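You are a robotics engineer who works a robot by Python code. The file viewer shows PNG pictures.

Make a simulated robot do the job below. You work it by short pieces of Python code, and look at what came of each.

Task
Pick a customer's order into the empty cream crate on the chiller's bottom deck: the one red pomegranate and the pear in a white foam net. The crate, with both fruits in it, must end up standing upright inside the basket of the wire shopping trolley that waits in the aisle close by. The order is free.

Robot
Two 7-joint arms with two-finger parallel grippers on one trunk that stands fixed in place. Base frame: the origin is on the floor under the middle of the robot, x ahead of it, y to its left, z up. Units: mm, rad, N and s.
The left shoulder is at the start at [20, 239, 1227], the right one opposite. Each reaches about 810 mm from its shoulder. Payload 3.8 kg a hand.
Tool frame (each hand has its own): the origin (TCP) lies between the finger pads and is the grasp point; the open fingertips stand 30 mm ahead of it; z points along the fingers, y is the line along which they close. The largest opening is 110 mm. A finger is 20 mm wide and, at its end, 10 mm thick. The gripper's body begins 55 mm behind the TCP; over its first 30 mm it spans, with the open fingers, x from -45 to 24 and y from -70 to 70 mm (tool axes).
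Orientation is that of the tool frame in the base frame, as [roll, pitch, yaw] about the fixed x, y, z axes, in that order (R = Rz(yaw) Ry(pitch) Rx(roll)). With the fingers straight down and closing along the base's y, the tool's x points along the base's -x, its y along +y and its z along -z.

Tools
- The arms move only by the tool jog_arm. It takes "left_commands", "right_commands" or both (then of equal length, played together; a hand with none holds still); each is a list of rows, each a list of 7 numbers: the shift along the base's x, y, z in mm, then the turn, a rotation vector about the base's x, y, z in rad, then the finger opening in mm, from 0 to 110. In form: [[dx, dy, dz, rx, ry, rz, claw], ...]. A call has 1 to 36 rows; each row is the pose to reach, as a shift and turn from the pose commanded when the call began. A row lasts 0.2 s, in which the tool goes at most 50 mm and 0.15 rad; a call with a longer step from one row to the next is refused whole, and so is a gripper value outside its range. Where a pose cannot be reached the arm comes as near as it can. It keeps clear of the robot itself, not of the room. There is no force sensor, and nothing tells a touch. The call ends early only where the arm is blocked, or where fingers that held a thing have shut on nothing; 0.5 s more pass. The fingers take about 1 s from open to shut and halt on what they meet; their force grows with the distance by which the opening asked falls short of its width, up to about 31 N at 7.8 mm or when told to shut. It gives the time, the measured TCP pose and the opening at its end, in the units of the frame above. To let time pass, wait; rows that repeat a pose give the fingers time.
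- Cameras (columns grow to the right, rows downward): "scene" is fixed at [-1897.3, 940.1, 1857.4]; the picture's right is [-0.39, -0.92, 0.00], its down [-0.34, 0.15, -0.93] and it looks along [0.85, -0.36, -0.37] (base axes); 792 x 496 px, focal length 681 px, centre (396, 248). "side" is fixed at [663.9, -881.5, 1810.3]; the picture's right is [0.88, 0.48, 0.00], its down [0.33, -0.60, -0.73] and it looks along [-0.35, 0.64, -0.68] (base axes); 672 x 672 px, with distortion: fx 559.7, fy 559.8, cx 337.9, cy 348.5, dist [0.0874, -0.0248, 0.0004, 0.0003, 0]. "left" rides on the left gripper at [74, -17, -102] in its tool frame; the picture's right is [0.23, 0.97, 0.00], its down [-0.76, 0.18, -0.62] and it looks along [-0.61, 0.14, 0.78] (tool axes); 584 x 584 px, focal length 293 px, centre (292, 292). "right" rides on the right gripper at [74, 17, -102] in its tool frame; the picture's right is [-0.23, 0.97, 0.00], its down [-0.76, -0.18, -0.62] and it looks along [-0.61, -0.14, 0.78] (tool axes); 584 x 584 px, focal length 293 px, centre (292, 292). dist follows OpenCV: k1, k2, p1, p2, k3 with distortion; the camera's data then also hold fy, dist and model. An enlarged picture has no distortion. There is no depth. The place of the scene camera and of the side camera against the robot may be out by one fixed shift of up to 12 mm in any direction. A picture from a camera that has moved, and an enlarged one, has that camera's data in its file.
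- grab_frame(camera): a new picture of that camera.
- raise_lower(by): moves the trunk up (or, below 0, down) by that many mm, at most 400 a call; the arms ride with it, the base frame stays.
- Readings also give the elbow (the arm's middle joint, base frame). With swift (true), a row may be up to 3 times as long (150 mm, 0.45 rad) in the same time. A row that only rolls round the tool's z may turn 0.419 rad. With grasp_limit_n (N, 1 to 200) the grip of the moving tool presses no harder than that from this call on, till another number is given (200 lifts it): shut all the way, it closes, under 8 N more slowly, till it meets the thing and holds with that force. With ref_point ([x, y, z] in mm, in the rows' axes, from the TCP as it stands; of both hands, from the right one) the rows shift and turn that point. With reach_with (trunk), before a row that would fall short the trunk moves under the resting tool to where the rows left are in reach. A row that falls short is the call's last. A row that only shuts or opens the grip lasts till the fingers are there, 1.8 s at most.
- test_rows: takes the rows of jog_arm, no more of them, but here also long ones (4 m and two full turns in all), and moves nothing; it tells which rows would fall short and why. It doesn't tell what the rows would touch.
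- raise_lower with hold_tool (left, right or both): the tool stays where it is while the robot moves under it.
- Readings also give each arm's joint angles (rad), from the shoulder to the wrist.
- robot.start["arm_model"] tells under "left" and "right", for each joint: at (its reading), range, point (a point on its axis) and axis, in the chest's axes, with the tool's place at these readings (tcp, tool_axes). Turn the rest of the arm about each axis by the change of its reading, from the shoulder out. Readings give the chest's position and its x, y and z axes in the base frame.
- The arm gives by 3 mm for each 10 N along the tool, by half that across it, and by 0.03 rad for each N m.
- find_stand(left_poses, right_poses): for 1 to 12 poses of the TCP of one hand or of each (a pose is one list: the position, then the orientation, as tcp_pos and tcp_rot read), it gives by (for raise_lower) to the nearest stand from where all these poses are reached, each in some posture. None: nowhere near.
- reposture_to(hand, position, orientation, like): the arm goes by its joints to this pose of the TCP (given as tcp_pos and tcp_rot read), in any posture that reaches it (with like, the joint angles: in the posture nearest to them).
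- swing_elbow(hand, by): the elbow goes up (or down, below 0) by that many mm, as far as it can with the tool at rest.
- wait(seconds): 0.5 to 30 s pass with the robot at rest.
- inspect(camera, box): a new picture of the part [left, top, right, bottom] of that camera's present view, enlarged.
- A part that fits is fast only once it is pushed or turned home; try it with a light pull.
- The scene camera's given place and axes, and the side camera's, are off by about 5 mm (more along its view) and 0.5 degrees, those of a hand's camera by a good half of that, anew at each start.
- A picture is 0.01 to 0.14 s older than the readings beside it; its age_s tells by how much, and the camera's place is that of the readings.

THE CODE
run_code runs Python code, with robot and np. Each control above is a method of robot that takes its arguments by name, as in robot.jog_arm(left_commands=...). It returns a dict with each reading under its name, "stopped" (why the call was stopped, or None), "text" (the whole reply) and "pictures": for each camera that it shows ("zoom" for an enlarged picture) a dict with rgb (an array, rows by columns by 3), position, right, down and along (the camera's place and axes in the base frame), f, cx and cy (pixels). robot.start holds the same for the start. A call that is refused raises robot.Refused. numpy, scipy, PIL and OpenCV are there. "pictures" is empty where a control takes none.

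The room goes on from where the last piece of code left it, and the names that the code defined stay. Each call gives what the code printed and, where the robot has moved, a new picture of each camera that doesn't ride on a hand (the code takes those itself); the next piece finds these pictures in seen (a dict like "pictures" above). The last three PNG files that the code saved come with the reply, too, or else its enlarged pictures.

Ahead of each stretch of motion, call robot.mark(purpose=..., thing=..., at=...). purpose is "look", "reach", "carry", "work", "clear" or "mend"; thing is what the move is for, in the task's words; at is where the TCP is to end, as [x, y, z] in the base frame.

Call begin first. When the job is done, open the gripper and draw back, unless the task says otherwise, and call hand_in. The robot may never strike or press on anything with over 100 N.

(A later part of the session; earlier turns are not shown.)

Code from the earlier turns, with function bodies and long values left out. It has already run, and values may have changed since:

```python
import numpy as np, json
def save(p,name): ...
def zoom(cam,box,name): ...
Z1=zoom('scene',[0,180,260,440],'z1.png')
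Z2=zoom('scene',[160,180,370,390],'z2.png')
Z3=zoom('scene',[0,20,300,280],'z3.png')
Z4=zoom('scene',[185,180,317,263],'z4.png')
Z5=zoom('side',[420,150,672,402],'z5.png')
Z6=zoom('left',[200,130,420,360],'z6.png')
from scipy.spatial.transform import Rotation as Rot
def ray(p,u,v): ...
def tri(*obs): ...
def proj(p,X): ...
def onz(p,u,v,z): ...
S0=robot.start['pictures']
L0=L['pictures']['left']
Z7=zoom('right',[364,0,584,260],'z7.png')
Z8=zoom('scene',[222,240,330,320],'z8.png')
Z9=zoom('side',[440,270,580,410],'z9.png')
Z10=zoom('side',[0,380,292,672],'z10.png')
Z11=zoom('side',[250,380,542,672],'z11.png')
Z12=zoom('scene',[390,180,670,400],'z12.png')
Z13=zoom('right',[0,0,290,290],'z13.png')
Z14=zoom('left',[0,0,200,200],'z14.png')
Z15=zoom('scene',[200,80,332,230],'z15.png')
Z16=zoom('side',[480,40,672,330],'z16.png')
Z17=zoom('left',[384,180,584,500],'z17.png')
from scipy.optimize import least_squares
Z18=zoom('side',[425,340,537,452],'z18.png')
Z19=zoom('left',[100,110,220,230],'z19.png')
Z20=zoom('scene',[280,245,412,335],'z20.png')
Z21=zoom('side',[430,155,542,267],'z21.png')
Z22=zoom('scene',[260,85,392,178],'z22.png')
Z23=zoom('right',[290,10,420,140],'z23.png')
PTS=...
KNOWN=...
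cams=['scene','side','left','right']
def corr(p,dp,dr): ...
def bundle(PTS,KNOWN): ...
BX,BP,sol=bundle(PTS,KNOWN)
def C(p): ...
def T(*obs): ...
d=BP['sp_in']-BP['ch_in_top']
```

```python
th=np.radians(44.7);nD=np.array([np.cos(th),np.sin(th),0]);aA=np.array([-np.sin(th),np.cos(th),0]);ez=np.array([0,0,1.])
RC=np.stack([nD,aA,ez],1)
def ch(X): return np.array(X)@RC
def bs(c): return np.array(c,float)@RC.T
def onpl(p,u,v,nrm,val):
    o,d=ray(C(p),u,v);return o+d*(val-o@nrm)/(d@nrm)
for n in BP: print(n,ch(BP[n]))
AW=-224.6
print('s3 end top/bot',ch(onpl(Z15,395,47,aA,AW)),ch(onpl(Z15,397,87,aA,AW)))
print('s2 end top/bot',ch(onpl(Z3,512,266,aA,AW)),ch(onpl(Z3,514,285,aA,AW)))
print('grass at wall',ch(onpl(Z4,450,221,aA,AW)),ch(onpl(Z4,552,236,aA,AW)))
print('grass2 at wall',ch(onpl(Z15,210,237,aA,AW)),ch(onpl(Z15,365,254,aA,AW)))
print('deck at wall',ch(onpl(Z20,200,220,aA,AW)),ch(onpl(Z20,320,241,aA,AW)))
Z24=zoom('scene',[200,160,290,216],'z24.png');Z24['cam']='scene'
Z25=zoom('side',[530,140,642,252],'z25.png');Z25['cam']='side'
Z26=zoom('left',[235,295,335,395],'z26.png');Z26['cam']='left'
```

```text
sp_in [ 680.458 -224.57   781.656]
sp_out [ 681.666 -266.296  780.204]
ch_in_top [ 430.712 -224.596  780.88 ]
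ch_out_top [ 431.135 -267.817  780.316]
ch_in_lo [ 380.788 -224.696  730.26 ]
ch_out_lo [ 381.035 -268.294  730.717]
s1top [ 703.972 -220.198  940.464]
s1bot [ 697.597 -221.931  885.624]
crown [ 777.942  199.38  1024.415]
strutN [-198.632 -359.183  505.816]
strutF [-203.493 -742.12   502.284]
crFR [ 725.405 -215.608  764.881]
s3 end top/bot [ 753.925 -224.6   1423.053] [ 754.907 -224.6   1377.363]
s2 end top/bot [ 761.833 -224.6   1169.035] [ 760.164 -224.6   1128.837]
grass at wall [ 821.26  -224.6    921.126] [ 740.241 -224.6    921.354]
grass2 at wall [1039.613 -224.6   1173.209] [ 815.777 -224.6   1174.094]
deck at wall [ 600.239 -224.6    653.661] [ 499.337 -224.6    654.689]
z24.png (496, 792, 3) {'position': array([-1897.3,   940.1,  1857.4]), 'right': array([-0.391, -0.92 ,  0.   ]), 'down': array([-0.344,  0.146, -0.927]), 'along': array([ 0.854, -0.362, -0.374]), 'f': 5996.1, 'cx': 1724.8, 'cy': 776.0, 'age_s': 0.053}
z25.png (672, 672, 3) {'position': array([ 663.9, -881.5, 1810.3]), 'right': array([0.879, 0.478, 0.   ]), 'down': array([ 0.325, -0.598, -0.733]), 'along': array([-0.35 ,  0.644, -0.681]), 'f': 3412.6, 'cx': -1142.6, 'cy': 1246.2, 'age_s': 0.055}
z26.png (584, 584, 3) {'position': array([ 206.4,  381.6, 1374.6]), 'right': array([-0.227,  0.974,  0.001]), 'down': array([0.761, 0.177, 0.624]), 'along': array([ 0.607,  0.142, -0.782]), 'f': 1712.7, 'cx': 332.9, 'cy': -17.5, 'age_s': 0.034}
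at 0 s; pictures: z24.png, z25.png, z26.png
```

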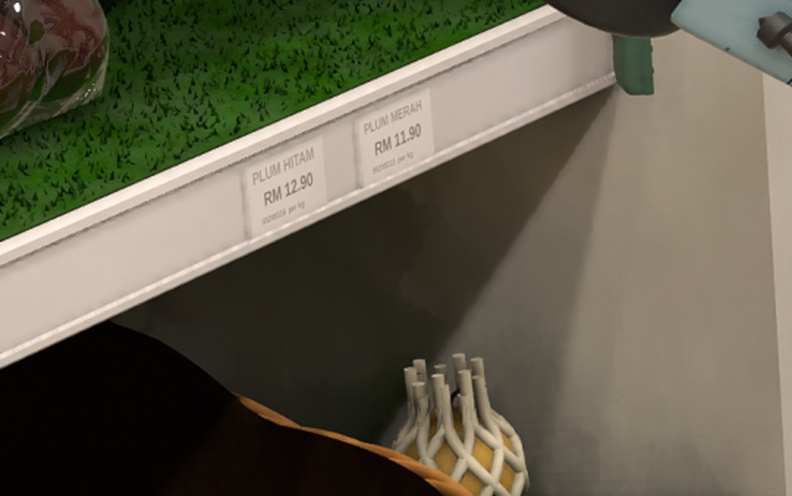

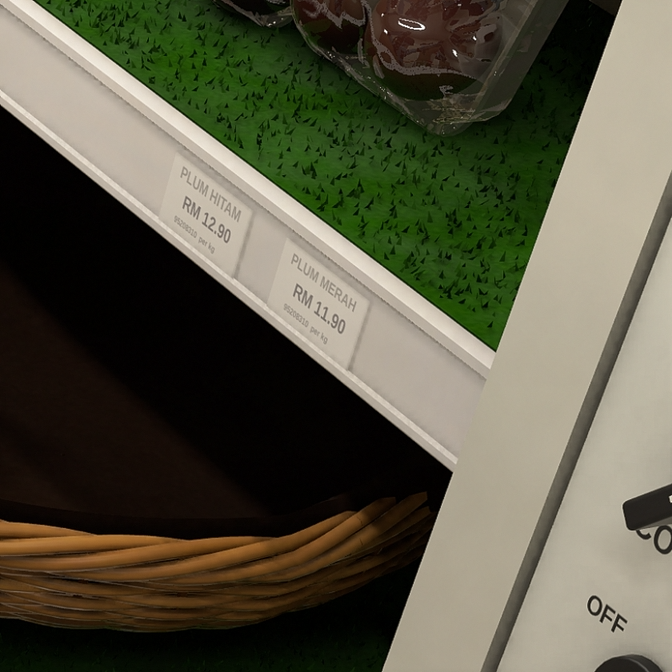

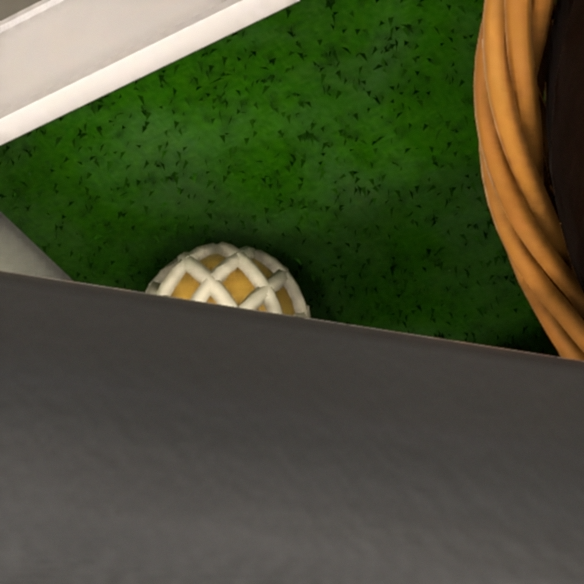

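```python
def fitsph(obs,x0):
    rs=[ray(C(p) if 'cam' in p else p,u,v) for p,u,v in obs]
    f=lambda x:[np.linalg.norm(np.cross(x[:3]-o,d))-x[3] for o,d in rs]
    s=least_squares(f,x0);return s.x,s.fun
x,r=fitsph([(Z4,451,203),(Z4,443,175),(Z4,447,222),(Z4,437,235),(Z4,358,182),(Z26,147,290),(Z26,175,258),(Z26,220,242),(Z26,270,255),(Z26,300,290),(Z26,310,315),(Z7,558,490),(Z7,565,465),(Z7,580,454),(Z7,565,512)],[680,480,960,35])
print('pear',x,ch(x[:3]),r)
print('pear top',ch(onpl(Z4,394,126,aA,ch(x[:3])[1])))
x,r=fitsph([(Z4,66,350),(Z4,78,312),(Z4,120,283),(Z4,160,279),(Z4,200,292),(Z4,228,335),(Z17,284,138),(Z17,300,98),(Z17,350,80),(Z17,400,97),(Z17,415,130),(Z17,400,165),(Z17,320,185),(Z21,558,260),(Z21,545,315),(Z21,510,355),(Z21,460,368)],[378,673,1000,45])
print('pom',x,ch(x[:3]),r)
print('label',[ch(T(a,b)[0]) for a,b in [((Z24,398,140),(Z25,320,309)),((Z24,288,189),(Z25,207,219))]])
print('s2 lower edge',ch(onpl(Z24,612,85,aA,-221)))
for z in (1125,1130,1135,1140): print(z,ch(onpl(Z25,452,473,ez,z)),ch(onpl(Z25,0,107,ez,z)),ch(onpl(Z24,0,369,ez,z)),ch(onpl(Z17,583,223,ez,z)))
for z in (1180,1190,1200): print(z,ch(onpl(Z25,492,352,ez,z)),ch(onpl(Z24,0,240,ez,z)),ch(onpl(Z17,583,305,ez,z)))
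# crate rim
for nm,p,uvs in [('Z6',Z6,[(112,150),(113,300),(200,73),(300,85),(364,150),(338,280),(160,388)]),('Z9',Z9,[(200,108),(500,175),(125,115),(72,270),(100,305),(520,410)]),('Z8',Z8,[(170,152),(400,104),(450,117),(590,243),(320,337),(580,277),(150,178),(280,327)]),('Z7',Z7,[(349,10),(341,370),(380,383),(450,357)])]:
    print(nm);print(np.array([onpl(p,u,v,ez,766) for u,v in uvs]))
print('crate corners',T((Z8,296,336),(Z9,143,99),(Z6,368,97)),T((Z8,607,265),(Z9,71,290),(Z6,116,71)))
```

```text
pear [698.47  457.805 953.877  32.298] [ 818.49  -165.893  953.877] [ 0.048  0.526  0.114 -0.559 -0.709 -0.559 -0.525 -0.2    0.103 -0.092  0.737 -0.261  1.413 -0.273  0.237]
pear top [ 819.797 -165.893 1007.383]
pom [370.407 671.716 995.029  45.489] [735.767 216.913 995.029] [-0.295 -0.278 -2.164 -1.848  0.83   1.065  0.83   1.145 -2.048  0.351  1.942  0.816  0.059  1.034  0.148  0.382 -1.968]
label [array([ 754.304,  -49.445, 1150.621]), array([ 753.783,   30.799, 1151.049])]
s2 lower edge [ 757.476 -221.    1129.619]
1125 [ 764.074 -136.711 1125.   ] [ 763.283  201.114 1125.   ] [ 764.043  209.718 1125.   ] [ 768.367  297.148 1125.   ]
1130 [ 757.32  -143.693 1130.   ] [ 756.535  191.65  1130.   ] [ 754.017  222.08  1130.   ] [ 761.317  293.781 1130.   ]
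1135 [ 750.565 -150.675 1135.   ] [ 749.786  182.187 1135.   ] [ 743.991  234.441 1135.   ] [ 754.268  290.413 1135.   ]
1140 [ 743.811 -157.657 1140.   ] [ 743.037  172.724 1140.   ] [ 733.966  246.803 1140.   ] [ 747.218  287.046 1140.   ]
1180 [ 757.595 -141.792 1180.   ] [ 752.706  215.415 1180.   ] [ 760.437  260.384 1180.   ]
1190 [ 743.002 -156.902 1190.   ] [ 731.182  242.078 1190.   ] [ 742.785  253.636 1190.   ]
1200 [ 728.41  -172.013 1200.   ] [ 709.657  268.741 1200.   ] [ 725.133  246.887 1200.   ]
Z6
[[433.037 325.597 766.   ]
 [572.303 343.293 766.   ]
 [358.703 384.274 766.   ]
 [349.582 461.444 766.   ]
 [386.105 526.118 766.   ]
 [504.614 541.474 766.   ]
 [663.413 402.223 766.   ]]
Z9
[[383.837 525.482 766.   ]
 [567.278 547.684 766.   ]
 [344.463 495.935 766.   ]
 [366.569 337.346 766.   ]
 [391.638 315.392 766.   ]
 [627.631 342.356 766.   ]]
Z8
[[646.421 533.119 766.   ]
 [668.102 376.807 766.   ]
 [633.645 351.778 766.   ]
 [405.599 322.389 766.   ]
 [338.835 505.283 766.   ]
 [360.268 341.748 766.   ]
 [609.531 552.976 766.   ]
 [361.243 523.971 766.   ]]
Z7
[[395.024 318.879 766.   ]
 [645.296 348.819 766.   ]
 [665.788 385.679 766.   ]
 [656.152 443.125 766.   ]]
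crate corners (array([347.651, 517.165, 765.023]), [0.4, 1.6, 1.8]) (array([372.126, 321.243, 765.139]), [0.2, 0.2, 0.1])
at 0 s; pictures: none, as the robot has not moved
```

```python
Z27=zoom('side',[400,5,520,125],'z27.png');Z27['cam']='side'
Z28=zoom('side',[400,70,590,260],'z28.png');Z28['cam']='side'
Z29=zoom('side',[150,60,450,360],'z29.png');Z29['cam']='side'
r=robot.test_rows(left_commands=[[50,0,-100,0,0,0,80]])
print(r)
```

```text
z27.png (672, 672, 3) {'position': array([ 663.9, -881.5, 1810.3]), 'right': array([0.879, 0.478, 0.   ]), 'down': array([ 0.325, -0.598, -0.733]), 'along': array([-0.35 ,  0.644, -0.681]), 'f': 3185.7, 'cx': -343.2, 'cy': 1909.7, 'age_s': 0.055}
z28.png (672, 672, 3) {'position': array([ 663.9, -881.5, 1810.3]), 'right': array([0.879, 0.478, 0.   ]), 'down': array([ 0.325, -0.598, -0.733]), 'along': array([-0.35 ,  0.644, -0.681]), 'f': 2014.7, 'cx': -219.1, 'cy': 983.7, 'age_s': 0.055}
z29.png (672, 672, 3) {'position': array([ 663.9, -881.5, 1810.3]), 'right': array([0.879, 0.478, 0.   ]), 'down': array([ 0.325, -0.598, -0.733]), 'along': array([-0.35 ,  0.644, -0.681]), 'f': 1262.6, 'cx': 420.0, 'cy': 641.7, 'age_s': 0.055}
{'stopped': None, 'text': 'every row is in reach', 'every row is in reach': '', 'pictures': {}}
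at 0 s; pictures: scene, side, z27.png, z28.png, z29.png
```

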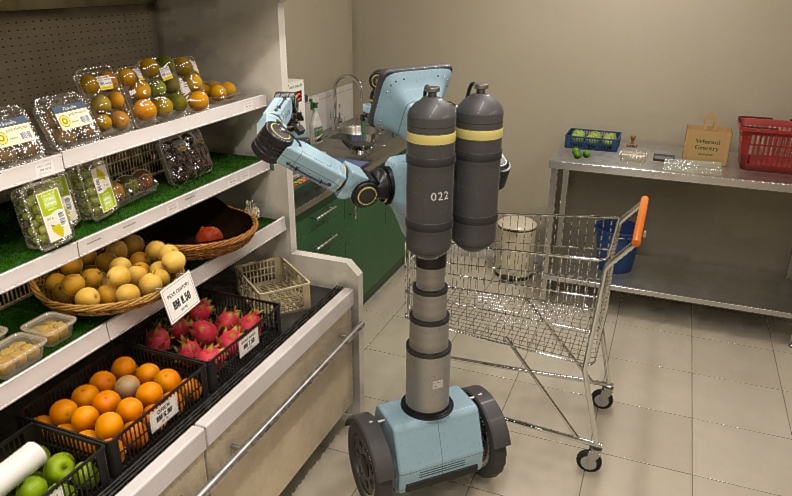

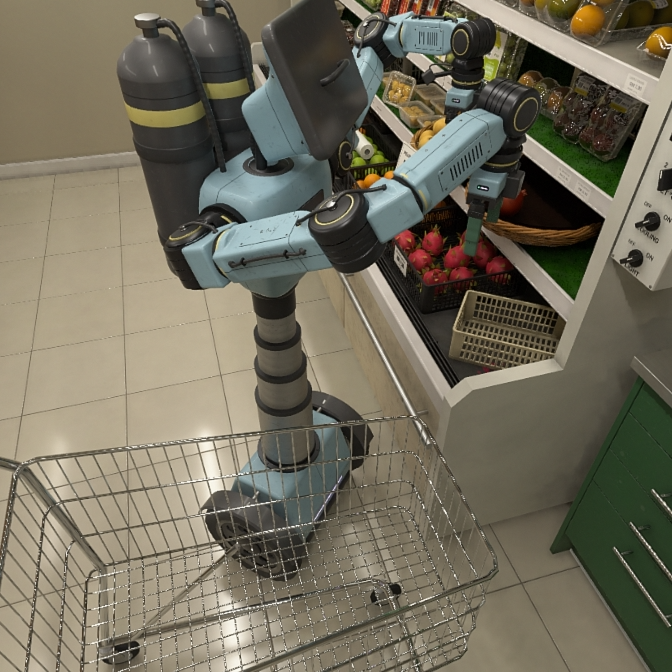

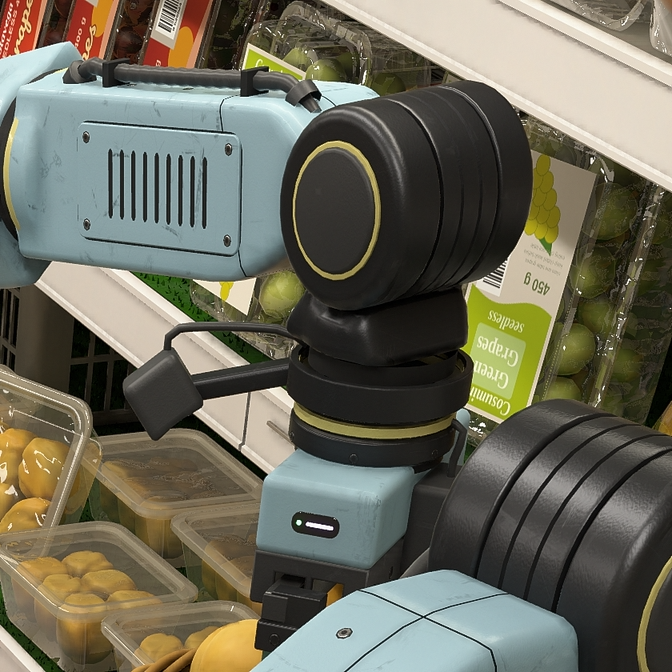

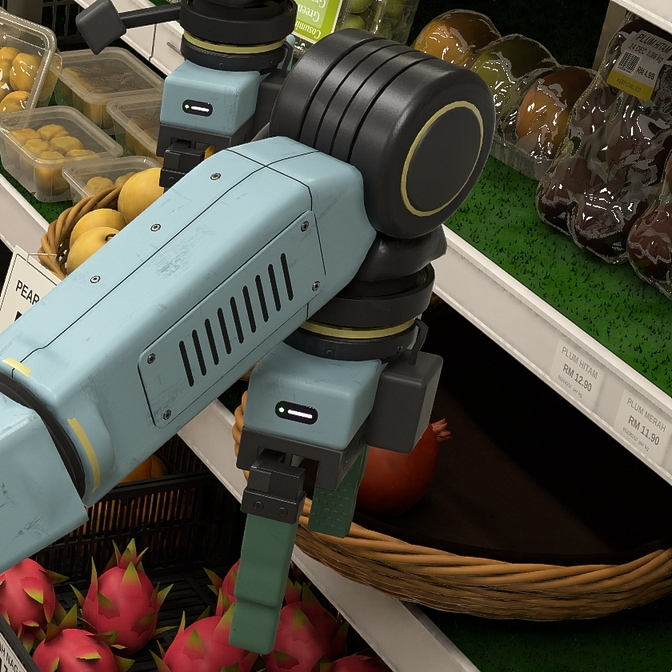

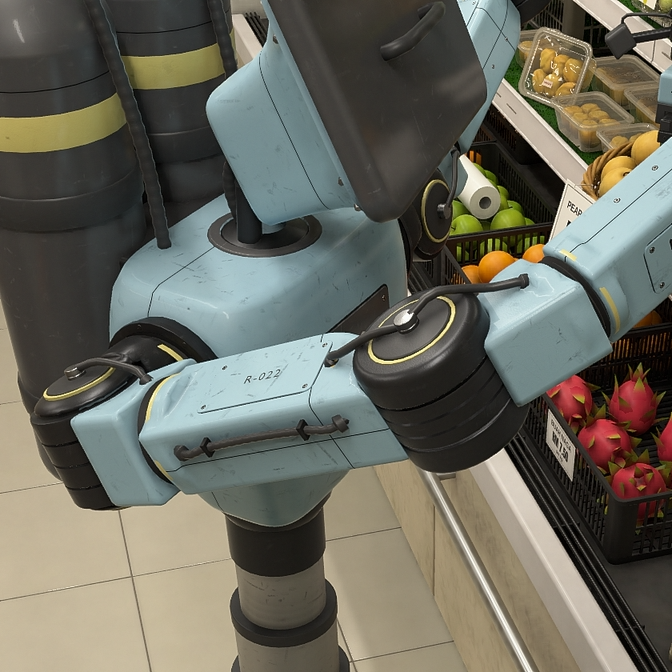

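```python
rimobs=[(Z17,125,315),(Z17,108,270),(Z17,107,220),(Z17,125,165),(Z17,165,112),(Z17,230,60),(Z17,300,27),(Z17,400,8),(Z17,480,10),(Z17,540,35),(Z17,580,68),
(Z4,0,400),(Z4,130,392),(Z4,250,368),(Z4,350,335),(Z4,410,295),(Z4,424,260),(Z4,405,220),(Z4,350,187),(Z4,270,157),
(Z28,380,543),(Z28,450,562),(Z28,550,575),(Z28,650,572),(Z25,340,530),(Z25,410,505),(Z21,225,210)]
rs=[ray(C(p),u,v) for p,u,v in rimobs]
tt=np.linspace(0,2*np.pi,1440)
def rimpts(x,tt=tt):
    D,A,z,a,b,tilt,yaw=x
    P=np.stack([b*np.cos(tt),a*np.sin(tt),0*tt],1)
    P=Rot.from_euler('yz',[-tilt,yaw]).apply(P)+[D,A,z]
    return bs(P)
def f(x):
    P=rimpts(x);return [np.min(np.linalg.norm(np.cross(P-o,d),axis=1)) for o,d in rs]
s=least_squares(f,[780,200,1020,220,150,0.15,0],x_scale=[10,10,10,10,10,.05,.05],diff_step=1e-3)
print(s.x,s.fun);BK=s.x
print(ch(rimpts(BK,np.radians(np.arange(0,360,20)))))
print('bumper top',ch(onpl(Z20,385,237,aA,AW)),ch(onpl(Z20,433,243,aA,AW)),'bars',ch(onpl(Z20,347,226,aA,AW+5)),ch(onpl(Z20,377,230,aA,AW+5)))
print('black crate corner',ch(T((Z2,428,293),(Z5,20,357),(L0,337,93))[0]),T((Z2,428,293),(Z5,20,357),(L0,337,93))[1])
print('sign',T((Z1,361,173),(Z16,18,229)),ch(T((Z1,361,173),(Z16,18,229))[0]))
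TR={}
for n,o in dict(rimFN=[(Z11,388,98),(Z13,443,217)],rimFF=[(Z11,562,440),(Z13,322,535)],flFN=[(Z11,360,303),(Z13,497,188),(Z14,250,335)],flFF=[(Z11,490,620),(Z13,388,404)],rimRN=[(Z10,55,193),(Z12,572,178)],flRN=[(Z10,222,435),(Z12,520,415)]).items():
    X,e=T(*o);TR[n]=X;print(n,X,ch(X),e)
print('floor near edge',[ch(onpl(Z11,u,v,ez,503)) for u,v in [(320,303),(150,335),(0,360)]],[ch(onpl(Z10,u,v,ez,503)) for u,v in [(270,422),(450,388)]])
print('floor far edge',[ch(onpl(Z13,u,v,ez,503)) for u,v in [(10,240),(200,325),(370,400)]],[ch(onpl(Z12,u,v,ez,503)) for u,v in [(220,243),(530,290)]])
print('floor front edge',[ch(onpl(Z11,u,v,ez,503)) for u,v in [(380,335),(430,450)]])
```

```text
[ 816.321  174.895 1024.271  201.503  204.017    0.043   -0.058] [0.129 2.333 1.326 0.626 0.554 0.311 0.538 2.422 0.335 0.804 0.877 0.976 0.236 1.225 0.294 1.85  0.59  0.713 1.02  3.661 1.832 1.178 1.421 5.98  0.99  2.472
 2.472]
[[1019.81   163.13  1033.038]
 [1011.516  232.643 1032.51 ]
 [ 979.678  295.19  1030.987]
 [ 928.138  343.228 1028.655]
 [ 863.11   370.963 1025.794]
 [ 792.439  375.048 1022.749]
 [ 724.649  354.993 1019.888]
 [ 667.915  313.214 1017.555]
 [ 629.082  254.753 1016.033]
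 [ 612.832  186.659 1015.504]
 [ 621.126  117.147 1016.033]
 [ 652.964   54.599 1017.555]
 [ 704.505    6.561 1019.888]
 [ 769.532  -21.173 1022.749]
 [ 840.203  -25.259 1025.794]
 [ 907.994   -5.203 1028.655]
 [ 964.727   36.575 1030.987]
 [1003.56    95.037 1032.51 ]]
bumper top [ 445.382 -224.6    667.795] [ 406.298 -224.6    670.076] bars [ 473.829 -219.6    673.734] [ 449.225 -219.6    674.95 ]
black crate corner [493.098 177.353 773.124] [5.1, 4.6, 5.0]
sign (array([  -8.463,  783.085, 1051.395]), [2.1, 2.1]) [ 544.802  562.569 1051.395]
rimFN [ 427.289 -103.655  857.178] [ 230.806 -374.23   857.178] [2.5, 2.5]
rimFF [ 674.319 -348.708  854.334] [ 234.026 -722.174  854.334] [0.5, 0.5]
flFN [ 432.486 -105.73   503.   ] [ 233.041 -379.361  503.   ] [1.2, 1.8, 1.5]
flFF [ 666.184 -359.453  506.86 ] [ 220.686 -724.089  506.86 ] [8.1, 8.1]
rimRN [-166.428 -604.7    921.18 ] [-543.64  -312.756  921.18 ] [5.2, 5.2]
flRN [-152.905 -586.009  491.841] [-520.88  -308.982  491.841] [5.8, 5.8]
floor near edge [array([ 190.998, -366.278,  503.   ]), array([  -2.981, -351.06 ,  503.   ]), array([-167.221, -334.34 ,  503.   ])] [array([-476.249, -315.316,  503.   ]), array([-293.923, -329.512,  503.   ])]
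floor far edge [array([-288.928, -773.417,  503.   ]), array([ -56.312, -753.347,  503.   ]), array([ 187.341, -730.66 ,  503.   ])] [array([ 145.003, -728.813,  503.   ]), array([-470.839, -756.907,  503.   ])]
floor front edge [array([ 240.996, -422.313,  503.   ]), array([ 241.399, -558.639,  503.   ])]
at 0 s; pictures: none, as the robot has not moved
```

```python
from scipy.interpolate import CubicSpline, PchipInterpolator
AM=robot.start['arm_model']
def fk(h,q,chest):
    m=AM[h];Rm=np.eye(3);t=np.zeros(3);pts=[];axs=[]
    for i in range(7):
        p=np.array(m['point'][i]);a=np.array(m['axis'][i]);a=a/np.linalg.norm(a)
        pts.append(Rm@p+t+chest);axs.append(Rm@a)
        Ri=Rot.from_rotvec(a*(q[i]-m['at'][i])).as_matrix()
        t=Rm@(p-Ri@p)+t;Rm=Rm@Ri
    return Rm@np.array(m['tcp'])+t+chest,Rm@np.array(m['tool_axes']).T,np.array(pts),np.array(axs)
def ik(h,q,chest,P,Rm,it=40):
    q=np.array(q,float);rg=np.array(AM[h]['range'])
    for _ in range(it):
        p,Rc,pts,axs=fk(h,q,chest)
        e=np.r_[(P-p)/300,Rot.from_matrix(Rm@Rc.T).as_rotvec()]
        if np.linalg.norm(e)<1e-4:break
        J=np.r_[np.cross(axs,p-pts).T/300,axs.T]
        dq=J.T@np.linalg.solve(J@J.T+1e-4*np.eye(6),e)
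        dq*=min(1,0.3/np.abs(dq).max())
        q=np.clip(q+dq,rg[:,0],rg[:,1])
    return q,np.linalg.norm(e)
def toolR(yaw,pitch,roll=0):
    # heading yaw (deg, base), pitch below horizontal (deg); camera on the near/lower side
    y,p=np.radians([yaw,pitch]);hd=np.array([np.cos(y),np.sin(y),0])
    z=hd*np.cos(p)-ez*np.sin(p);x=-hd*np.sin(p)-ez*np.cos(p)
    return np.stack([x,np.cross(z,x),z],1)@Rot.from_euler('z',roll,degrees=True).as_matrix()
def boxpts(lo,hi,st=8):
    g=[np.linspace(l,h,max(2,int(np.ceil((h-l)/st))+1)) for l,h in zip(lo,hi)]
    P=np.stack(np.meshgrid(*g,indexing='ij'),-1).reshape(-1,3)
    return P[(np.isclose(P,lo)|np.isclose(P,hi)).any(1)]
def cylpts(c,a,r,hl):
    a=a/np.linalg.norm(a);u=np.cross(a,[.3,.5,.8]);u/=np.linalg.norm(u);v=np.cross(a,u);t=np.linspace(0,2*np.pi,25)[:-1]
    ring=np.outer(np.cos(t),u)+np.outer(np.sin(t),v)
    return np.concatenate([c+a*s+r*ring for s in np.linspace(-hl,hl,max(3,int(hl/8)))]+[c+a*s+r*.5*ring for s in(-hl,hl)])
def handparts(h,w):
    sy=-1 if h=='left' else 1
    al=np.array([-.61,-.14*sy,.78]);rt=np.array([-.23*sy,.97,0]);dn=np.cross(al,rt)
    cam=boxpts([-14,-14,-26],[14,14,2])@np.stack([rt,dn,al])+[74,17*sy,-102]
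    f=np.concatenate([boxpts([-10,w/2,0],[10,w/2+10,30],5),boxpts([-11,w/2,-70],[11,w/2+16,0],6)])
    return dict(fing=np.concatenate([f,f*[1,-1,1]]),body=np.concatenate([boxpts([-25,-46,-105],[25,46,-55]),boxpts([-46,-22,-115],[-25,22,-62]),cylpts(np.array([0,0,-130.]),ez,42,25)]),cam=np.concatenate([cam,boxpts([35,17*sy-8,-140],[80,17*sy+8,-112])]))
def sdbox(P,lo,hi):
    lo=np.array(lo,float);hi=np.array(hi,float);q=np.abs(P-(lo+hi)/2)-(hi-lo)/2
    return np.linalg.norm(np.maximum(q,0),axis=1)+np.minimum(q.max(1),0)
def sdseg(P,a,b,r):
    a=np.array(a,float);b=np.array(b,float);t=np.clip((P-a)@(b-a)/((b-a)@(b-a)),0,1)
    return np.linalg.norm(P-a-np.outer(t,b-a),axis=1)-r
CY=7.05;cu=np.array([np.cos(np.radians(CY)),np.sin(np.radians(CY)),0]);cv_=np.cross(ez,cu);CC=np.array([505.7,436.4,655.])
def env(P,crate=True):
    Q=ch(P);d={}
    d['side']=np.minimum(sdbox(Q,[680,-267,0],[1300,-224.6,2000]),sdbox(Q,[381,-267,0],[700,-224.6,781]))
    d['panel']=sdbox(Q,[690,-400,1050],[900,-267,1500])
    d['s1']=np.minimum(sdbox(Q,[697,-225,885],[712,1500,941]),sdbox(Q,[700,-225,885],[1200,1500,921]))
    d['s2']=sdbox(Q,[753,-225,1129],[1200,1500,1184]);d['s3']=sdbox(Q,[753,-225,1376],[1200,1500,1425])
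    d['deck']=np.minimum(sdbox(Q,[390,-225,0],[1200,1500,654]),sdbox(Q,[390,-225,0],[480,1500,680]))
    d['black']=sdbox(Q,[485,168,650],[900,1500,780]);d['sign']=sdbox(Q,[520,540,900],[600,760,1060])
    rr=np.hypot(Q[:,0]-816,Q[:,1]-175);d['basket']=sdseg(np.stack([rr,Q[:,2]],1),[203,1017],[165,945],11)
    rim=[(235,-372,857),(235,-725,857),(-545,-790,922),(-545,-308,922)];fl=[(x,y,505) for x,y,z in rim]
    d['trolley']=np.min([sdseg(Q,np.array(rim[i])*(1-k)+np.array(fl[i])*k,np.array(rim[(i+1)%4])*(1-k)+np.array(fl[(i+1)%4])*k,6) for i in range(4) for k in np.linspace(0,1,8)],0)
    if crate:
        K=(P-CC)@np.stack([cu,cv_,ez],1)
        d['crate']=np.min([sdbox(K,[-153,-104,0],[-145,104,111]),sdbox(K,[145,-104,0],[153,104,111]),sdbox(K,[-153,-104,0],[153,-96,111]),sdbox(K,[-153,96,0],[153,104,111])],0)
    return d
def parts(h,P,Rm,w,q=None,chest=None,held=None):
    pr={k:v@Rm.T+P for k,v in handparts(h,w).items()}
    if held is not None: pr['held']=held@Rm.T+P
    if q is not None:
        _,_,pts,axs=fk(h,q,chest)
        pr['wrist']=cylpts(pts[5],axs[5],44,44);pr['elbow']=cylpts(pts[3],axs[3],56,60)
        pr['fore']=cylpts((pts[4]+pts[5])/2,axs[4],46,100);pr['upper']=cylpts((pts[2]+pts[3])/2,pts[3]-pts[2],55,115)
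    return pr
def clear(pr,crate=True,n=4):
    out=[]
    for k,v in pr.items():
        for e,d in env(v,crate).items(): out.append((round(float(d.min())),k,e))
    return sorted(out)[:n]
PEAR=np.array([698.5,457.8,954]);POM=np.array([370.4,671.7,995.])
qL=np.array(robot.start['left_joint angles']);qR=np.array(robot.start['right_joint angles'])
chest=np.array([0.8,0,1137.])
for yaw in (20,27,33):
  for pitch in (40,44,48):
    Rm=toolR(yaw,pitch);P=PEAR-Rm[:,2]*4
    q,e=ik('left',qL,chest,P,Rm);print('pear',yaw,pitch,q,round(e,3),clear(parts('left',P,Rm,78,q,chest),n=5))
for yaw in (45,):
  for pitch in (62,66,70):
    Rm=toolR(yaw,pitch);P=POM-Rm[:,2]*4
    q,e=ik('left',qL,chest,P,Rm);print('pom',yaw,pitch,q,round(e,3),clear(parts('left',P,Rm,110,q,chest),n=5))
```

```text
pear 20 40 [-1.152  2.566  0.408  1.051  1.432 -0.346  1.244] 0.114 [(3, 'fing', 'side'), (8, 'cam', 's1'), (9, 'fing', 's1'), (17, 'wrist', 's2'), (29, 'body', 'side')]
pear 20 44 [-1.152  2.566  0.431  0.991  1.723 -0.394  0.95 ] 0.147 [(-3, 'wrist', 's2'), (3, 'fing', 'side'), (8, 'fing', 's1'), (17, 'cam', 's1'), (20, 'fore', 's2')]
pear 20 48 [-1.152  2.566  0.455  0.92   1.943 -0.467  0.725] 0.195 [(-17, 'wrist', 's2'), (4, 'fing', 'side'), (7, 'fing', 's1'), (11, 'fore', 's2'), (26, 'body', 'side')]
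pear 27 40 [-1.152  2.566  0.46   1.041  1.349 -0.477  1.389] 0.17 [(4, 'fing', 'side'), (9, 'cam', 's1'), (9, 'fing', 's1'), (10, 'wrist', 's2'), (24, 'body', 'side')]
pear 27 44 [-1.152  2.566  0.476  0.981  1.58  -0.503  1.158] 0.198 [(-3, 'wrist', 's2'), (4, 'fing', 'side'), (8, 'fing', 's1'), (17, 'cam', 's1'), (22, 'body', 'side')]
pear 27 48 [-1.152  2.566  0.492  0.913  1.787 -0.552  0.953] 0.239 [(-16, 'wrist', 's2'), (4, 'fing', 'side'), (7, 'fing', 's1'), (13, 'fore', 's2'), (21, 'body', 'side')]
pear 33 40 [-1.152  2.566  0.5    1.02   1.324 -0.585  1.469] 0.232 [(4, 'fing', 'side'), (4, 'wrist', 's2'), (9, 'fing', 's1'), (10, 'cam', 's1'), (20, 'body', 'side')]
pear 33 44 [-1.152  2.566  0.513  0.962  1.518 -0.6    1.279] 0.255 [(-6, 'wrist', 's2'), (4, 'fing', 'side'), (8, 'fing', 's1'), (18, 'cam', 's1'), (19, 'body', 'side')]
pear 33 48 [-1.152  2.566  0.524  0.895  1.704 -0.634  1.098] 0.29 [(-17, 'wrist', 's2'), (4, 'fing', 'side'), (7, 'fing', 's1'), (12, 'fore', 's2'), (18, 'body', 'side')]
pom 45 62 [ 0.649  1.77  -0.73   1.639  1.376 -1.134  0.811] 0.0 [(11, 'cam', 'basket'), (29, 'fing', 'basket'), (32, 'body', 's2'), (38, 'body', 'basket'), (38, 'fing', 's1')]
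pom 45 66 [ 0.602  1.732 -0.643  1.577  1.422 -1.219  0.75 ] 0.0 [(19, 'cam', 'basket'), (24, 'body', 's2'), (28, 'fing', 'basket'), (34, 'wrist', 's2'), (36, 'fing', 's1')]
pom 45 70 [ 0.554  1.683 -0.541  1.511  1.444 -1.32   0.694] 0.0 [(16, 'body', 's2'), (22, 'wrist', 's2'), (27, 'fing', 'basket'), (28, 'cam', 'basket'), (35, 'fing', 's1')]
at 0 s; pictures: none, as the robot has not moved
```

```python
def rpy(Rm): return Rot.from_matrix(Rm).as_euler('xyz')
def pose6(P,Rm): return [float(v) for v in list(P)+list(rpy(Rm))]
ST=dict(robot.start)
def cur(h): return np.array(ST[h+'_tcp_pos'],float),Rot.from_euler('xyz',ST[h+'_tcp_rot']).as_matrix()
lp=[pose6(PEAR,toolR(25,44)),pose6(CC+45*cu+[0,0,38],toolR(7,44)),pose6(POM,toolR(45,67)),pose6(CC-55*cu+[0,0,50],toolR(7,85)),pose6(CC-20*cu-101*cv_+[0,0,65],toolR(7,90)),pose6([330,90,1030],toolR(7-125,90))]
rp=[pose6([495,-25,1030],toolR(7-125,90)),pose6(bs([-80,-625,1030]),toolR(-135,90)),pose6(bs([-80,-625,570]),toolR(-135,90))]
print(robot.find_stand(left_poses=lp)['text'])
print(robot.find_stand(right_poses=rp)['text'])
def path(h,wps,n=None,vmax=38,wmax=0.12,start=None):
    # wps: list of (P,R,opening); smooth path from the present pose
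    P0,R0_=cur(h) if start is None else start[:2]
    w0=W[h] if start is None else start[2]
    Ps=np.array([P0]+[w[0] for w in wps],float);rv=[np.zeros(3)]+[Rot.from_matrix(w[1]@R0_.T).as_rotvec() for w in wps]
    rv=np.array(rv);ws=np.array([w0]+[w[2] for w in wps],float)
    ds=np.maximum(np.linalg.norm(np.diff(Ps,axis=0),axis=1)/vmax,np.linalg.norm(np.diff(rv,axis=0),axis=1)/wmax)+1e-3
    s=np.r_[0,np.cumsum(ds)]
    f=PchipInterpolator(s,np.c_[ch(Ps),rv,ws])
    ss=np.linspace(0,s[-1],1000);Y=f(ss)
    dl=np.maximum(np.linalg.norm(np.diff(Y[:,:3],axis=0),axis=1)/vmax,np.linalg.norm(np.diff(Y[:,3:6],axis=0),axis=1)/wmax)+1e-9
    l=np.r_[0,np.cumsum(dl)]
    if n is None:n=int(np.ceil(l[-1]))+3
    k=np.arange(n);v=np.minimum(1,np.minimum((k+1)/3,(n-k)/4));c=np.cumsum(v)/v.sum()
    Y=f(np.interp(c*l[-1],l,ss))
    return np.c_[bs(Y[:,:3])-P0,Y[:,3:6],np.clip(Y[:,6],0,110)]
W={'left':110,'right':110}
def sim(h,rows,chest=None,held=None,crate=True,start=None,q=None,every=1,wfix=None):
    P0,R0_=cur(h) if start is None else start[:2]
    q=np.array(ST[h+'_joint angles']) if q is None else q
    chest=np.array(ST['chest position']) if chest is None else chest
    for i,r in enumerate(rows):
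        P=P0+r[:3];Rm=Rot.from_rotvec(r[3:6]).as_matrix()@R0_
        q,e=ik(h,q,chest,P,Rm)
        if i%every==0 or i==len(rows)-1: print(i,ch(P).round(),q.round(2),'ERR' if e>1e-3 else '',fk(h,q,chest)[2][3].round(),clear(parts(h,P,Rm,r[6] if wfix is None else wfix,q,chest,held),crate,3))
    return q
Rg=toolR(25,44);pre=PEAR-Rg[:,2]*130
rows=path('left',[(pre,Rg,80)])
print(robot.test_rows(left_commands=rows.tolist())['text'])
sim('left',rows)
rows=path('left',[(pre,Rg,80),(PEAR,Rg,80)])
print(robot.test_rows(left_commands=rows.tolist())['text'])
```

```text
by: -200.0
by: -200.0
every row is in reach
0 [ 485.   80. 1266.] [ 0.2   2.1   0.22  2.01  2.22 -1.69  0.5 ]  [  15.  513. 1399.] [(216, 'fing', 's3'), (218, 'wrist', 's3'), (220, 'body', 's3')]
1 [ 500.   67. 1253.] [ 0.15  2.1   0.22  2.01  2.16 -1.61  0.52]  [  24.  513. 1399.] [(205, 'fing', 's2'), (208, 'fing', 'basket'), (209, 'fing', 's3')]
2 [ 522.   48. 1233.] [ 0.07  2.11  0.22  2.01  2.08 -1.48  0.57]  [  38.  512. 1399.] [(181, 'fing', 's2'), (186, 'fing', 'basket'), (198, 'body', 's3')]
3 [ 544.   29. 1213.] [-0.02  2.12  0.23  2.01  2.   -1.36  0.62]  [  53.  510. 1401.] [(158, 'fing', 's2'), (164, 'fing', 'basket'), (186, 'body', 's3')]
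4 [ 566.   10. 1193.] [-0.12  2.14  0.24  1.99  1.92 -1.23  0.68]  [  71.  506. 1402.] [(137, 'fing', 's2'), (142, 'fing', 'basket'), (170, 'body', 's2')]
5 [ 588.  -10. 1173.] [-0.23  2.17  0.26  1.97  1.83 -1.11  0.76]  [  91.  501. 1404.] [(116, 'fing', 's2'), (121, 'fing', 'basket'), (147, 'body', 's2')]
6 [ 610.  -29. 1153.] [-0.34  2.21  0.27  1.94  1.74 -0.99  0.86]  [ 113.  493. 1405.] [(95, 'fing', 's2'), (101, 'fing', 'basket'), (124, 'body', 's2')]
7 [ 632.  -48. 1134.] [-0.45  2.26  0.28  1.9   1.64 -0.87  0.98]  [ 138.  483. 1404.] [(75, 'fing', 's2'), (82, 'fing', 'basket'), (104, 'body', 's2')]
8 [ 654.  -67. 1114.] [-0.56  2.31  0.29  1.84  1.53 -0.77  1.12]  [ 164.  471. 1401.] [(62, 'fing', 's2'), (64, 'fing', 'basket'), (86, 'body', 's2')]
9 [ 676.  -86. 1094.] [-0.68  2.37  0.31  1.78  1.4  -0.69  1.28]  [ 191.  458. 1394.] [(51, 'fing', 'basket'), (52, 'fing', 's2'), (69, 'body', 's2')]
10 [ 698. -106. 1074.] [-0.8   2.42  0.33  1.69  1.25 -0.63  1.46]  [ 218.  445. 1380.] [(46, 'fing', 'basket'), (49, 'fing', 's2'), (52, 'body', 's2')]
11 [ 714. -120. 1059.] [-0.89  2.45  0.36  1.62  1.15 -0.61  1.59]  [ 237.  436. 1366.] [(39, 'body', 's2'), (47, 'fing', 'side'), (49, 'fing', 'basket')]
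12 [ 725. -130. 1049.] [-0.96  2.47  0.39  1.57  1.08 -0.61  1.66]  [ 249.  430. 1354.] [(31, 'body', 's2'), (38, 'fing', 'side'), (50, 'fing', 's2')]
13 [ 730. -134. 1044.] [-0.99  2.48  0.4   1.54  1.04 -0.61  1.7 ]  [ 254.  427. 1348.] [(28, 'body', 's2'), (34, 'fing', 'side'), (51, 'fing', 's2')]
left hand would fall short: row 15, 16, 17, 18 (row 15: joint 1, 2 at its end (1 is at the shoulder); short by 24.0 mm and 0.0 rad; another posture of the arm reaches the last pose; with reach_with the robot looks for a place from which the rows are in reach)
at 0 s; pictures: scene, side
```

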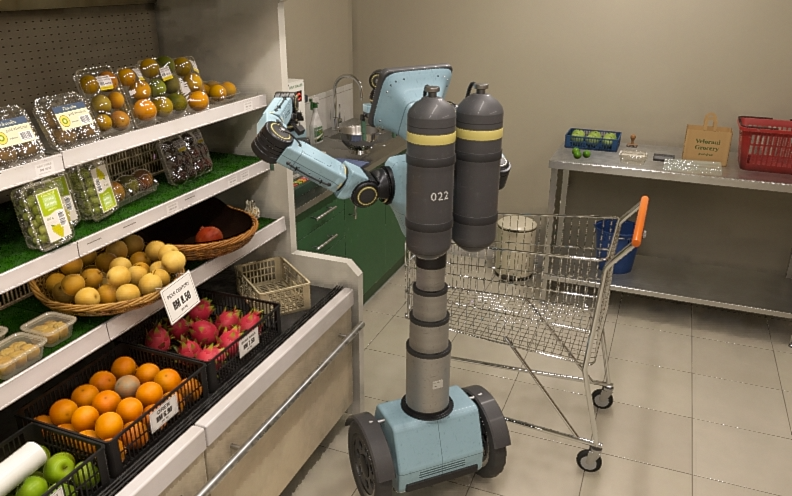

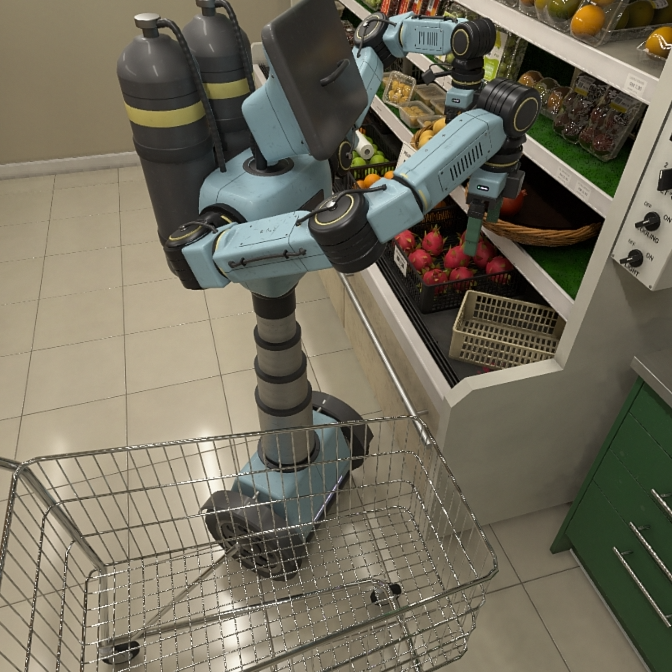

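```python
chest=np.array([0.8,0,1097.])
Rg=toolR(25,44);pre=bs([715,-125,1030])
for like in ([0.9,0.8,-1.0,1.5,0.9,-0.9,0.3],[0.7,0.6,-0.7,1.5,0.5,-0.9,0.3],[1.1,0.9,-1.3,1.5,1.1,-0.9,0.3]):
    q,e=ik('left',like,chest,pre,Rg);print(q,e,fk('left',q,chest)[2][3])
q0,e=ik('left',[0.9,0.8,-1.0,1.5,0.9,-0.9,0.3],chest,pre,Rg)
for s_ in np.linspace(0,1,11):
    q=qL+(q0-qL)*s_;P,Rm,pts,_=fk('left',q,chest);print(ch(P).round(),pts[3].round(),clear(parts('left',P,Rm,110,q,chest),n=3))
q=q0;prev=(pre,Rg)
seq=[('pear',PEAR,Rg,78),('out',bs([640,-70,1000]),toolR(15,44),64),('dn',bs([640,-50,820]),toolR(7,44),64),('put',CC+45*cu+[0,0,38],toolR(7,44),80),('up',bs([610,-30,850]),toolR(10,50),90),('up2',bs([580,0,1070]),toolR(25,60),110),('prepom',POM-toolR(45,66)[:,2]*90,toolR(45,66),110),('pom',POM,toolR(45,66),110),('out',bs([560,-20,1080]),toolR(20,75),95),('put',CC-55*cu+[0,0,50],toolR(7,85),110),('grip',CC-20*cu-101*cv_+[0,0,65],toolR(7,90),30),('out',CC-20*cu-101*cv_+[0,0,130]-190*nD,toolR(7,90),5),('up',CC-20*cu-101*cv_+[0,0,300]-190*nD,toolR(-20,90),5),('ho',np.array([330,90,1030]),toolR(7-125,90),5)]
for nm,P,Rm,w in seq:
    for s_ in np.linspace(0,1,12)[1:]:
        Pi=prev[0]+(P-prev[0])*s_;Ri=Rot.from_rotvec(Rot.from_matrix(Rm@prev[1].T).as_rotvec()*s_).as_matrix()@prev[1]
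        q,e=ik('left',q,chest,Pi,Ri)
    prev=(P,Rm);print(nm,q.round(2),round(e,3),fk('left',q,chest)[2][3].round(),clear(parts('left',P,Rm,w,q,chest),n=4))
```

```text
[ 1.204  0.907 -0.826  1.618  0.69  -1.529  0.869] 1.0623291220383988e-07 [ 229.322  479.433 1038.456]
[ 1.012  0.732 -0.458  1.618  0.476 -1.659  0.673] 1.851126723910839e-07 [245.734 444.432 987.762]
[ 1.408  0.987 -1.139  1.618  0.816 -1.424  0.982] 2.6742697439900396e-07 [ 220.261  493.008 1076.839]
[ 479.   86. 1142.] [  11.  514. 1268.] [(116, 'fing', 'basket'), (191, 'body', 'basket'), (216, 'fing', 's2')]
[ 521.  101. 1127.] [   7.  533. 1231.] [(80, 'fing', 'basket'), (164, 'body', 'basket'), (180, 'fing', 's2')]
[ 559.  111. 1107.] [  10.  548. 1194.] [(49, 'fing', 'basket'), (136, 'body', 'basket'), (148, 'fing', 's2')]
[ 594.  113. 1084.] [  20.  557. 1157.] [(20, 'fing', 'basket'), (103, 'body', 'basket'), (121, 'body', 's2')]
[ 625.  106. 1060.] [  38.  561. 1123.] [(20, 'fing', 'basket'), (71, 'body', 'basket'), (92, 'fing', 's1')]
[ 653.   88. 1037.] [  62.  560. 1093.] [(8, 'fing', 'basket'), (48, 'body', 'basket'), (61, 'fing', 's1')]
[ 676.   60. 1018.] [  91.  553. 1068.] [(11, 'fing', 'basket'), (29, 'body', 'basket'), (39, 'fing', 's1')]
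[ 695.   23. 1006.] [ 124.  542. 1049.] [(13, 'body', 'basket'), (19, 'fing', 'basket'), (29, 'fing', 's1')]
[ 708.  -21. 1003.] [ 159.  526. 1038.] [(-5, 'fing', 'basket'), (5, 'body', 'basket'), (34, 'fing', 's1')]
[ 715.  -71. 1011.] [ 195.  505. 1035.] [(-11, 'fing', 'basket'), (22, 'body', 'basket'), (29, 'fore', 'basket')]
[ 715. -125. 1030.] [ 229.  479. 1038.] [(29, 'fing', 'side'), (32, 'fing', 'basket'), (41, 'fore', 'basket')]
pear [ 1.25  0.66 -0.89  0.96  0.62 -1.14  0.64] 0.0 [ 281.  419. 1031.] [(3, 'fing', 'side'), (5, 'fing', 's1'), (14, 'cam', 's1'), (16, 'wrist', 's2')]
out [ 0.98  1.21 -0.75  2.04  0.85 -1.41  0.94] 0.0 [ 142.  534. 1042.] [(39, 'fing', 's1'), (40, 'fing', 'basket'), (53, 'body', 'basket'), (59, 'fore', 'basket')]
dn [ 0.59  1.29 -0.91  1.95  0.56 -0.86  1.04] 0.0 [  99.  542. 1013.] [(43, 'fing', 'crate'), (47, 'body', 's1'), (53, 'fing', 's1'), (55, 'cam', 'crate')]
put [ 0.6   0.98 -0.99  1.39  0.48 -0.57  0.9 ] 0.0 [147. 492. 940.] [(11, 'fing', 'deck'), (18, 'wrist', 'crate'), (30, 'fore', 'crate'), (34, 'cam', 'crate')]
up [ 0.64  1.37 -0.89  2.1   0.71 -1.04  1.06] 0.0 [  88.  550. 1039.] [(53, 'fing', 's1'), (58, 'fing', 'crate'), (60, 'fore', 'basket'), (63, 'wrist', 'basket')]
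up2 [ 1.18  1.24 -0.63  2.11  1.23 -1.92  1.06] 0.0 [ 141.  539. 1074.] [(29, 'fing', 'basket'), (71, 'elbow', 'basket'), (105, 'fore', 'basket'), (113, 'body', 'basket')]
prepom [ 1.05  1.67 -0.62  1.63  1.36 -1.69  0.7 ] 0.0 [  20.  561. 1125.] [(37, 'body', 's2'), (44, 'fing', 'basket'), (59, 'fing', 's2'), (90, 'wrist', 's2')]
pom [ 0.95  1.66 -0.79  1.55  1.35 -1.41  0.7 ] 0.0 [  26.  562. 1119.] [(16, 'cam', 'basket'), (24, 'body', 's2'), (27, 'fing', 'basket'), (33, 'wrist', 's2')]
out [ 1.48  1.16 -0.9   1.93  1.49 -2.01  1.04] 0.001 [ 173.  524. 1102.] [(59, 'fing', 'basket'), (62, 'elbow', 'basket'), (109, 'upper', 'basket'), (117, 'fore', 'basket')]
put [ 0.87  1.07 -1.22  1.48  1.23 -1.2   0.53] 0.0 [163. 509. 990.] [(20, 'fing', 'deck'), (23, 'cam', 'crate'), (25, 'fing', 'crate'), (30, 'wrist', 's1')]
grip [ 1.    0.8  -1.24  1.35  1.21 -1.39  0.63] 0.0 [231. 452. 973.] [(9, 'body', 'crate'), (10, 'fing', 'crate'), (36, 'fing', 'deck'), (46, 'cam', 'crate')]
out [ 0.97  0.85 -1.26  2.08  1.16 -1.62  1.28] 0.0 [219. 462. 971.] [(48, 'elbow', 'basket'), (75, 'fing', 'deck'), (84, 'body', 'side'), (90, 'fing', 'side')]
up [ 1.3   0.83 -1.08  2.15  1.57 -1.91  0.92] 0.0 [ 252.  460. 1046.] [(49, 'elbow', 'basket'), (100, 'upper', 'basket'), (121, 'fore', 'basket'), (154, 'elbow', 's1')]
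ho [ 1.5   0.46 -1.07  2.08  1.75 -2.01 -0.41] 0.0 [ 321.  359. 1089.] [(111, 'elbow', 'basket'), (124, 'upper', 'basket'), (192, 'elbow', 's1'), (206, 'elbow', 's2')]
at 0 s; pictures: none, as the robot has not moved
```

```python
chest0=np.array([0.8,0,1227.2]);chest=np.array([0.8,0,1157.])
Rg=toolR(25,44);pre=bs([660,-108,1170])
q0,e=ik('left',[1.2,1.0,-0.9,1.5,0.9,-1.5,0.9],chest0,pre,Rg);print(q0,e)
for s_ in np.linspace(0,1,11):
    q=qL+(q0-qL)*s_;P,Rm,pts,_=fk('left',q,chest0);print(ch(P).round(),pts[3].round(),clear(parts('left',P,Rm,110,q,chest0),n=3))
q=q0;prev=(pre-[0,0,70],Rg)
for nm,P,Rm,w in seq:
    for s_ in np.linspace(0,1,12)[1:]:
        Pi=prev[0]+(P-prev[0])*s_;Ri=Rot.from_rotvec(Rot.from_matrix(Rm@prev[1].T).as_rotvec()*s_).as_matrix()@prev[1]
        q,e=ik('left',q,chest,Pi,Ri)
    prev=(P,Rm);print(nm,q.round(2),round(e,3),fk('left',q,chest)[2][3].round(),clear(parts('left',P,Rm,w,q,chest),n=5))
```

```text
[ 1.25   1.019 -0.914  1.865  0.773 -1.619  1.037] 2.3920525950950118e-05
[ 479.   86. 1272.] [  11.  514. 1398.] [(219, 'fing', 's3'), (220, 'wrist', 's3'), (224, 'body', 's3')]
[ 513.  103. 1254.] [   5.  532. 1364.] [(194, 'fing', 's2'), (195, 'wrist', 's3'), (197, 'body', 's3')]
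[ 544.  113. 1233.] [   6.  546. 1330.] [(163, 'fing', 's2'), (173, 'wrist', 's3'), (174, 'body', 's3')]
[ 572.  115. 1209.] [  15.  555. 1296.] [(137, 'fing', 's2'), (148, 'fing', 'basket'), (155, 'wrist', 's3')]
[ 596.  107. 1186.] [  29.  560. 1264.] [(115, 'fing', 's2'), (124, 'fing', 'basket'), (140, 'wrist', 's3')]
[ 617.   89. 1166.] [  51.  561. 1236.] [(95, 'fing', 's2'), (105, 'fing', 'basket'), (117, 'body', 's2')]
[ 635.   62. 1150.] [  77.  557. 1213.] [(77, 'fing', 's2'), (93, 'fing', 'basket'), (100, 'body', 's2')]
[ 649.   28. 1142.] [ 107.  549. 1195.] [(63, 'fing', 's2'), (85, 'fing', 'basket'), (90, 'body', 's2')]
[ 659.  -14. 1142.] [ 139.  537. 1185.] [(52, 'fing', 's2'), (82, 'fing', 'basket'), (88, 'body', 's2')]
[ 663.  -59. 1151.] [ 173.  521. 1181.] [(44, 'fing', 's2'), (93, 'body', 's2'), (93, 'fing', 'basket')]
[ 660. -108. 1170.] [ 206.  501. 1185.] [(44, 'fing', 's2'), (48, 'fing', 'side'), (92, 'fing', 'panel')]
pear [ 1.2   0.67 -1.01  0.93  0.65 -1.    0.73] 0.0 [ 276.  420. 1076.] [(3, 'fing', 'side'), (5, 'fing', 's1'), (14, 'cam', 's1'), (16, 'wrist', 's2'), (23, 'body', 'side')]
out [ 0.96  1.26 -0.94  2.05  0.75 -1.25  1.06] 0.0 [ 130.  538. 1102.] [(39, 'fing', 's1'), (40, 'fing', 'basket'), (53, 'body', 'basket'), (84, 'fore', 'basket'), (101, 'elbow', 'basket')]
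dn [ 0.63  1.23 -1.1   1.84  0.39 -0.75  1.18] 0.0 [ 110.  534. 1058.] [(43, 'fing', 'crate'), (47, 'body', 's1'), (50, 'fore', 'basket'), (53, 'fing', 's1'), (55, 'cam', 'crate')]
put [ 0.65  0.89 -1.17  1.18  0.35 -0.41  1.07] 0.0 [166. 471. 984.] [(11, 'fing', 'deck'), (20, 'wrist', 'crate'), (33, 'fore', 'crate'), (34, 'cam', 'crate'), (40, 'cam', 'deck')]
up [ 0.68  1.32 -1.1   2.01  0.56 -0.92  1.17] 0.0 [  97.  545. 1085.] [(53, 'fing', 's1'), (58, 'fing', 'crate'), (59, 'fore', 'basket'), (61, 'wrist', 'basket'), (73, 'body', 'basket')]
up2 [ 1.13  1.36 -0.81  2.18  1.19 -1.69  1.13] 0.0 [ 109.  550. 1138.] [(29, 'fing', 'basket'), (113, 'body', 'basket'), (120, 'elbow', 'basket'), (130, 'fing', 's1'), (142, 'fore', 'basket')]
prepom [ 1.05  1.75 -0.86  1.7   1.4  -1.46  0.77] 0.0 [  -2.  560. 1192.] [(37, 'body', 's2'), (44, 'fing', 'basket'), (59, 'fing', 's2'), (89, 'wrist', 's2'), (91, 'body', 'basket')]
pom [ 0.97  1.68 -1.    1.57  1.35 -1.23  0.75] 0.0 [  22.  562. 1176.] [(16, 'cam', 'basket'), (24, 'body', 's2'), (27, 'fing', 'basket'), (33, 'wrist', 's2'), (35, 'fing', 's1')]
out [ 1.23  1.2  -0.81  2.01  1.4  -1.9   1.04] 0.0 [ 157.  531. 1131.] [(59, 'fing', 'basket'), (88, 'elbow', 'basket'), (131, 'upper', 'basket'), (132, 'body', 'basket'), (133, 'fore', 'basket')]
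put [ 0.72  0.96 -1.11  1.33  1.14 -1.13  0.46] 0.0 [ 166.  488. 1011.] [(20, 'fing', 'deck'), (23, 'cam', 'crate'), (25, 'fing', 'crate'), (28, 'wrist', 's1'), (38, 'fore', 'basket')]
grip [ 0.86  0.71 -1.14  1.2   1.11 -1.32  0.55] 0.0 [228. 429. 996.] [(9, 'body', 'crate'), (10, 'fing', 'crate'), (36, 'fing', 'deck'), (46, 'cam', 'crate'), (51, 'wrist', 's1')]
out [ 0.77  0.8  -1.18  1.98  1.   -1.58  1.2 ] 0.0 [200. 450. 989.] [(65, 'elbow', 'basket'), (75, 'fing', 'deck'), (84, 'body', 'side'), (90, 'fing', 'side'), (97, 'fing', 'crate')]
up [ 1.09  0.83 -1.04  2.16  1.39 -1.88  0.87] 0.0 [ 238.  458. 1060.] [(62, 'elbow', 'basket'), (116, 'upper', 'basket'), (126, 'fore', 'basket'), (174, 'fing', 'side'), (176, 'elbow', 's1')]
ho [ 1.32  0.47 -1.09  2.15  1.58 -2.   -0.44] 0.0 [ 314.  362. 1097.] [(114, 'elbow', 'basket'), (131, 'upper', 'basket'), (202, 'elbow', 's1'), (204, 'elbow', 's2'), (235, 'fing', 'side')]
at 0 s; pictures: none, as the robot has not moved
```

```python
def upd(r,show=True):
    global ST
    ST.update({k:v for k,v in r.items() if k!='pictures'})
    if show: print(r['text'])
    return r
def shot(h,name=None):
    p=robot.grab_frame(camera=h)['pictures'][h];p['cam']=h
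    if name: save(p,name)
    return p
def zm(cam,box,name=None):
    p=robot.inspect(camera=cam,box=[int(b) for b in box])['pictures']['zoom'];p['cam']=cam
    if name: save(p,name)
    return p
pre=bs([652,-105,1178])
robot.mark(purpose='reach',thing='pear in a white foam net',at=PEAR.tolist())
r=upd(robot.reposture_to(hand='left',position=pre.tolist(),orientation=rpy(Rg).tolist(),like=q0.tolist()))
L1=shot('left')
if r['stopped'] is None:
    r=upd(robot.raise_lower(by=-70))
L2=shot('left','l2.png')
```

```text
clock: 2.9
left_tcp_pos: [536.7, 384.1, 1179.6]
left_tcp_rot: [3.14, 0.806, -2.706]
left_width: 109.9
left_joint angles: [1.429, 1.073, -1.129, 1.892, 0.852, -1.574, 1.117]
left_elbow: [197.6, 508.5, 1213.0]
right_tcp_pos: [464.7, 1.7, 1298.2]
right_tcp_rot: [3.141, 0.0, -3.141]
right_width: 109.7
right_joint angles: [1.955, 0.033, -1.285, 1.025, -1.374, 2.014, -2.049]
right_elbow: [318.0, -222.8, 1354.3]
trunk travel left (down, up): [-324.0, 246.0]
chest position: [-0.3, -0.8, 1226.0]
chest axes: [[1.0, -0.0001, -0.0001], [0.0001, 1.0, -0.0001], [0.0001, 0.0001, 1.0]]
clock: 4.3
left_tcp_pos: [536.8, 382.9, 1109.1]
left_tcp_rot: [3.142, 0.806, -2.706]
left_width: 109.9
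left_joint angles: [1.429, 1.073, -1.127, 1.892, 0.853, -1.574, 1.117]
left_elbow: [197.5, 508.1, 1139.1]
right_tcp_pos: [464.2, 2.2, 1229.5]
right_tcp_rot: [3.141, 0.0, -3.141]
right_width: 109.7
right_joint angles: [1.96, 0.035, -1.293, 1.025, -1.363, 2.009, -2.051]
right_elbow: [315.1, -220.9, 1284.9]
trunk travel left (down, up): [-254.0, 316.0]
chest position: [0.4, -0.6, 1157.7]
chest axes: [[1.0, 0.0, 0.0002], [0.0, 1.0, 0.0001], [-0.0002, -0.0001, 1.0]]
at 4 s; pictures: scene, side, l2.png
```

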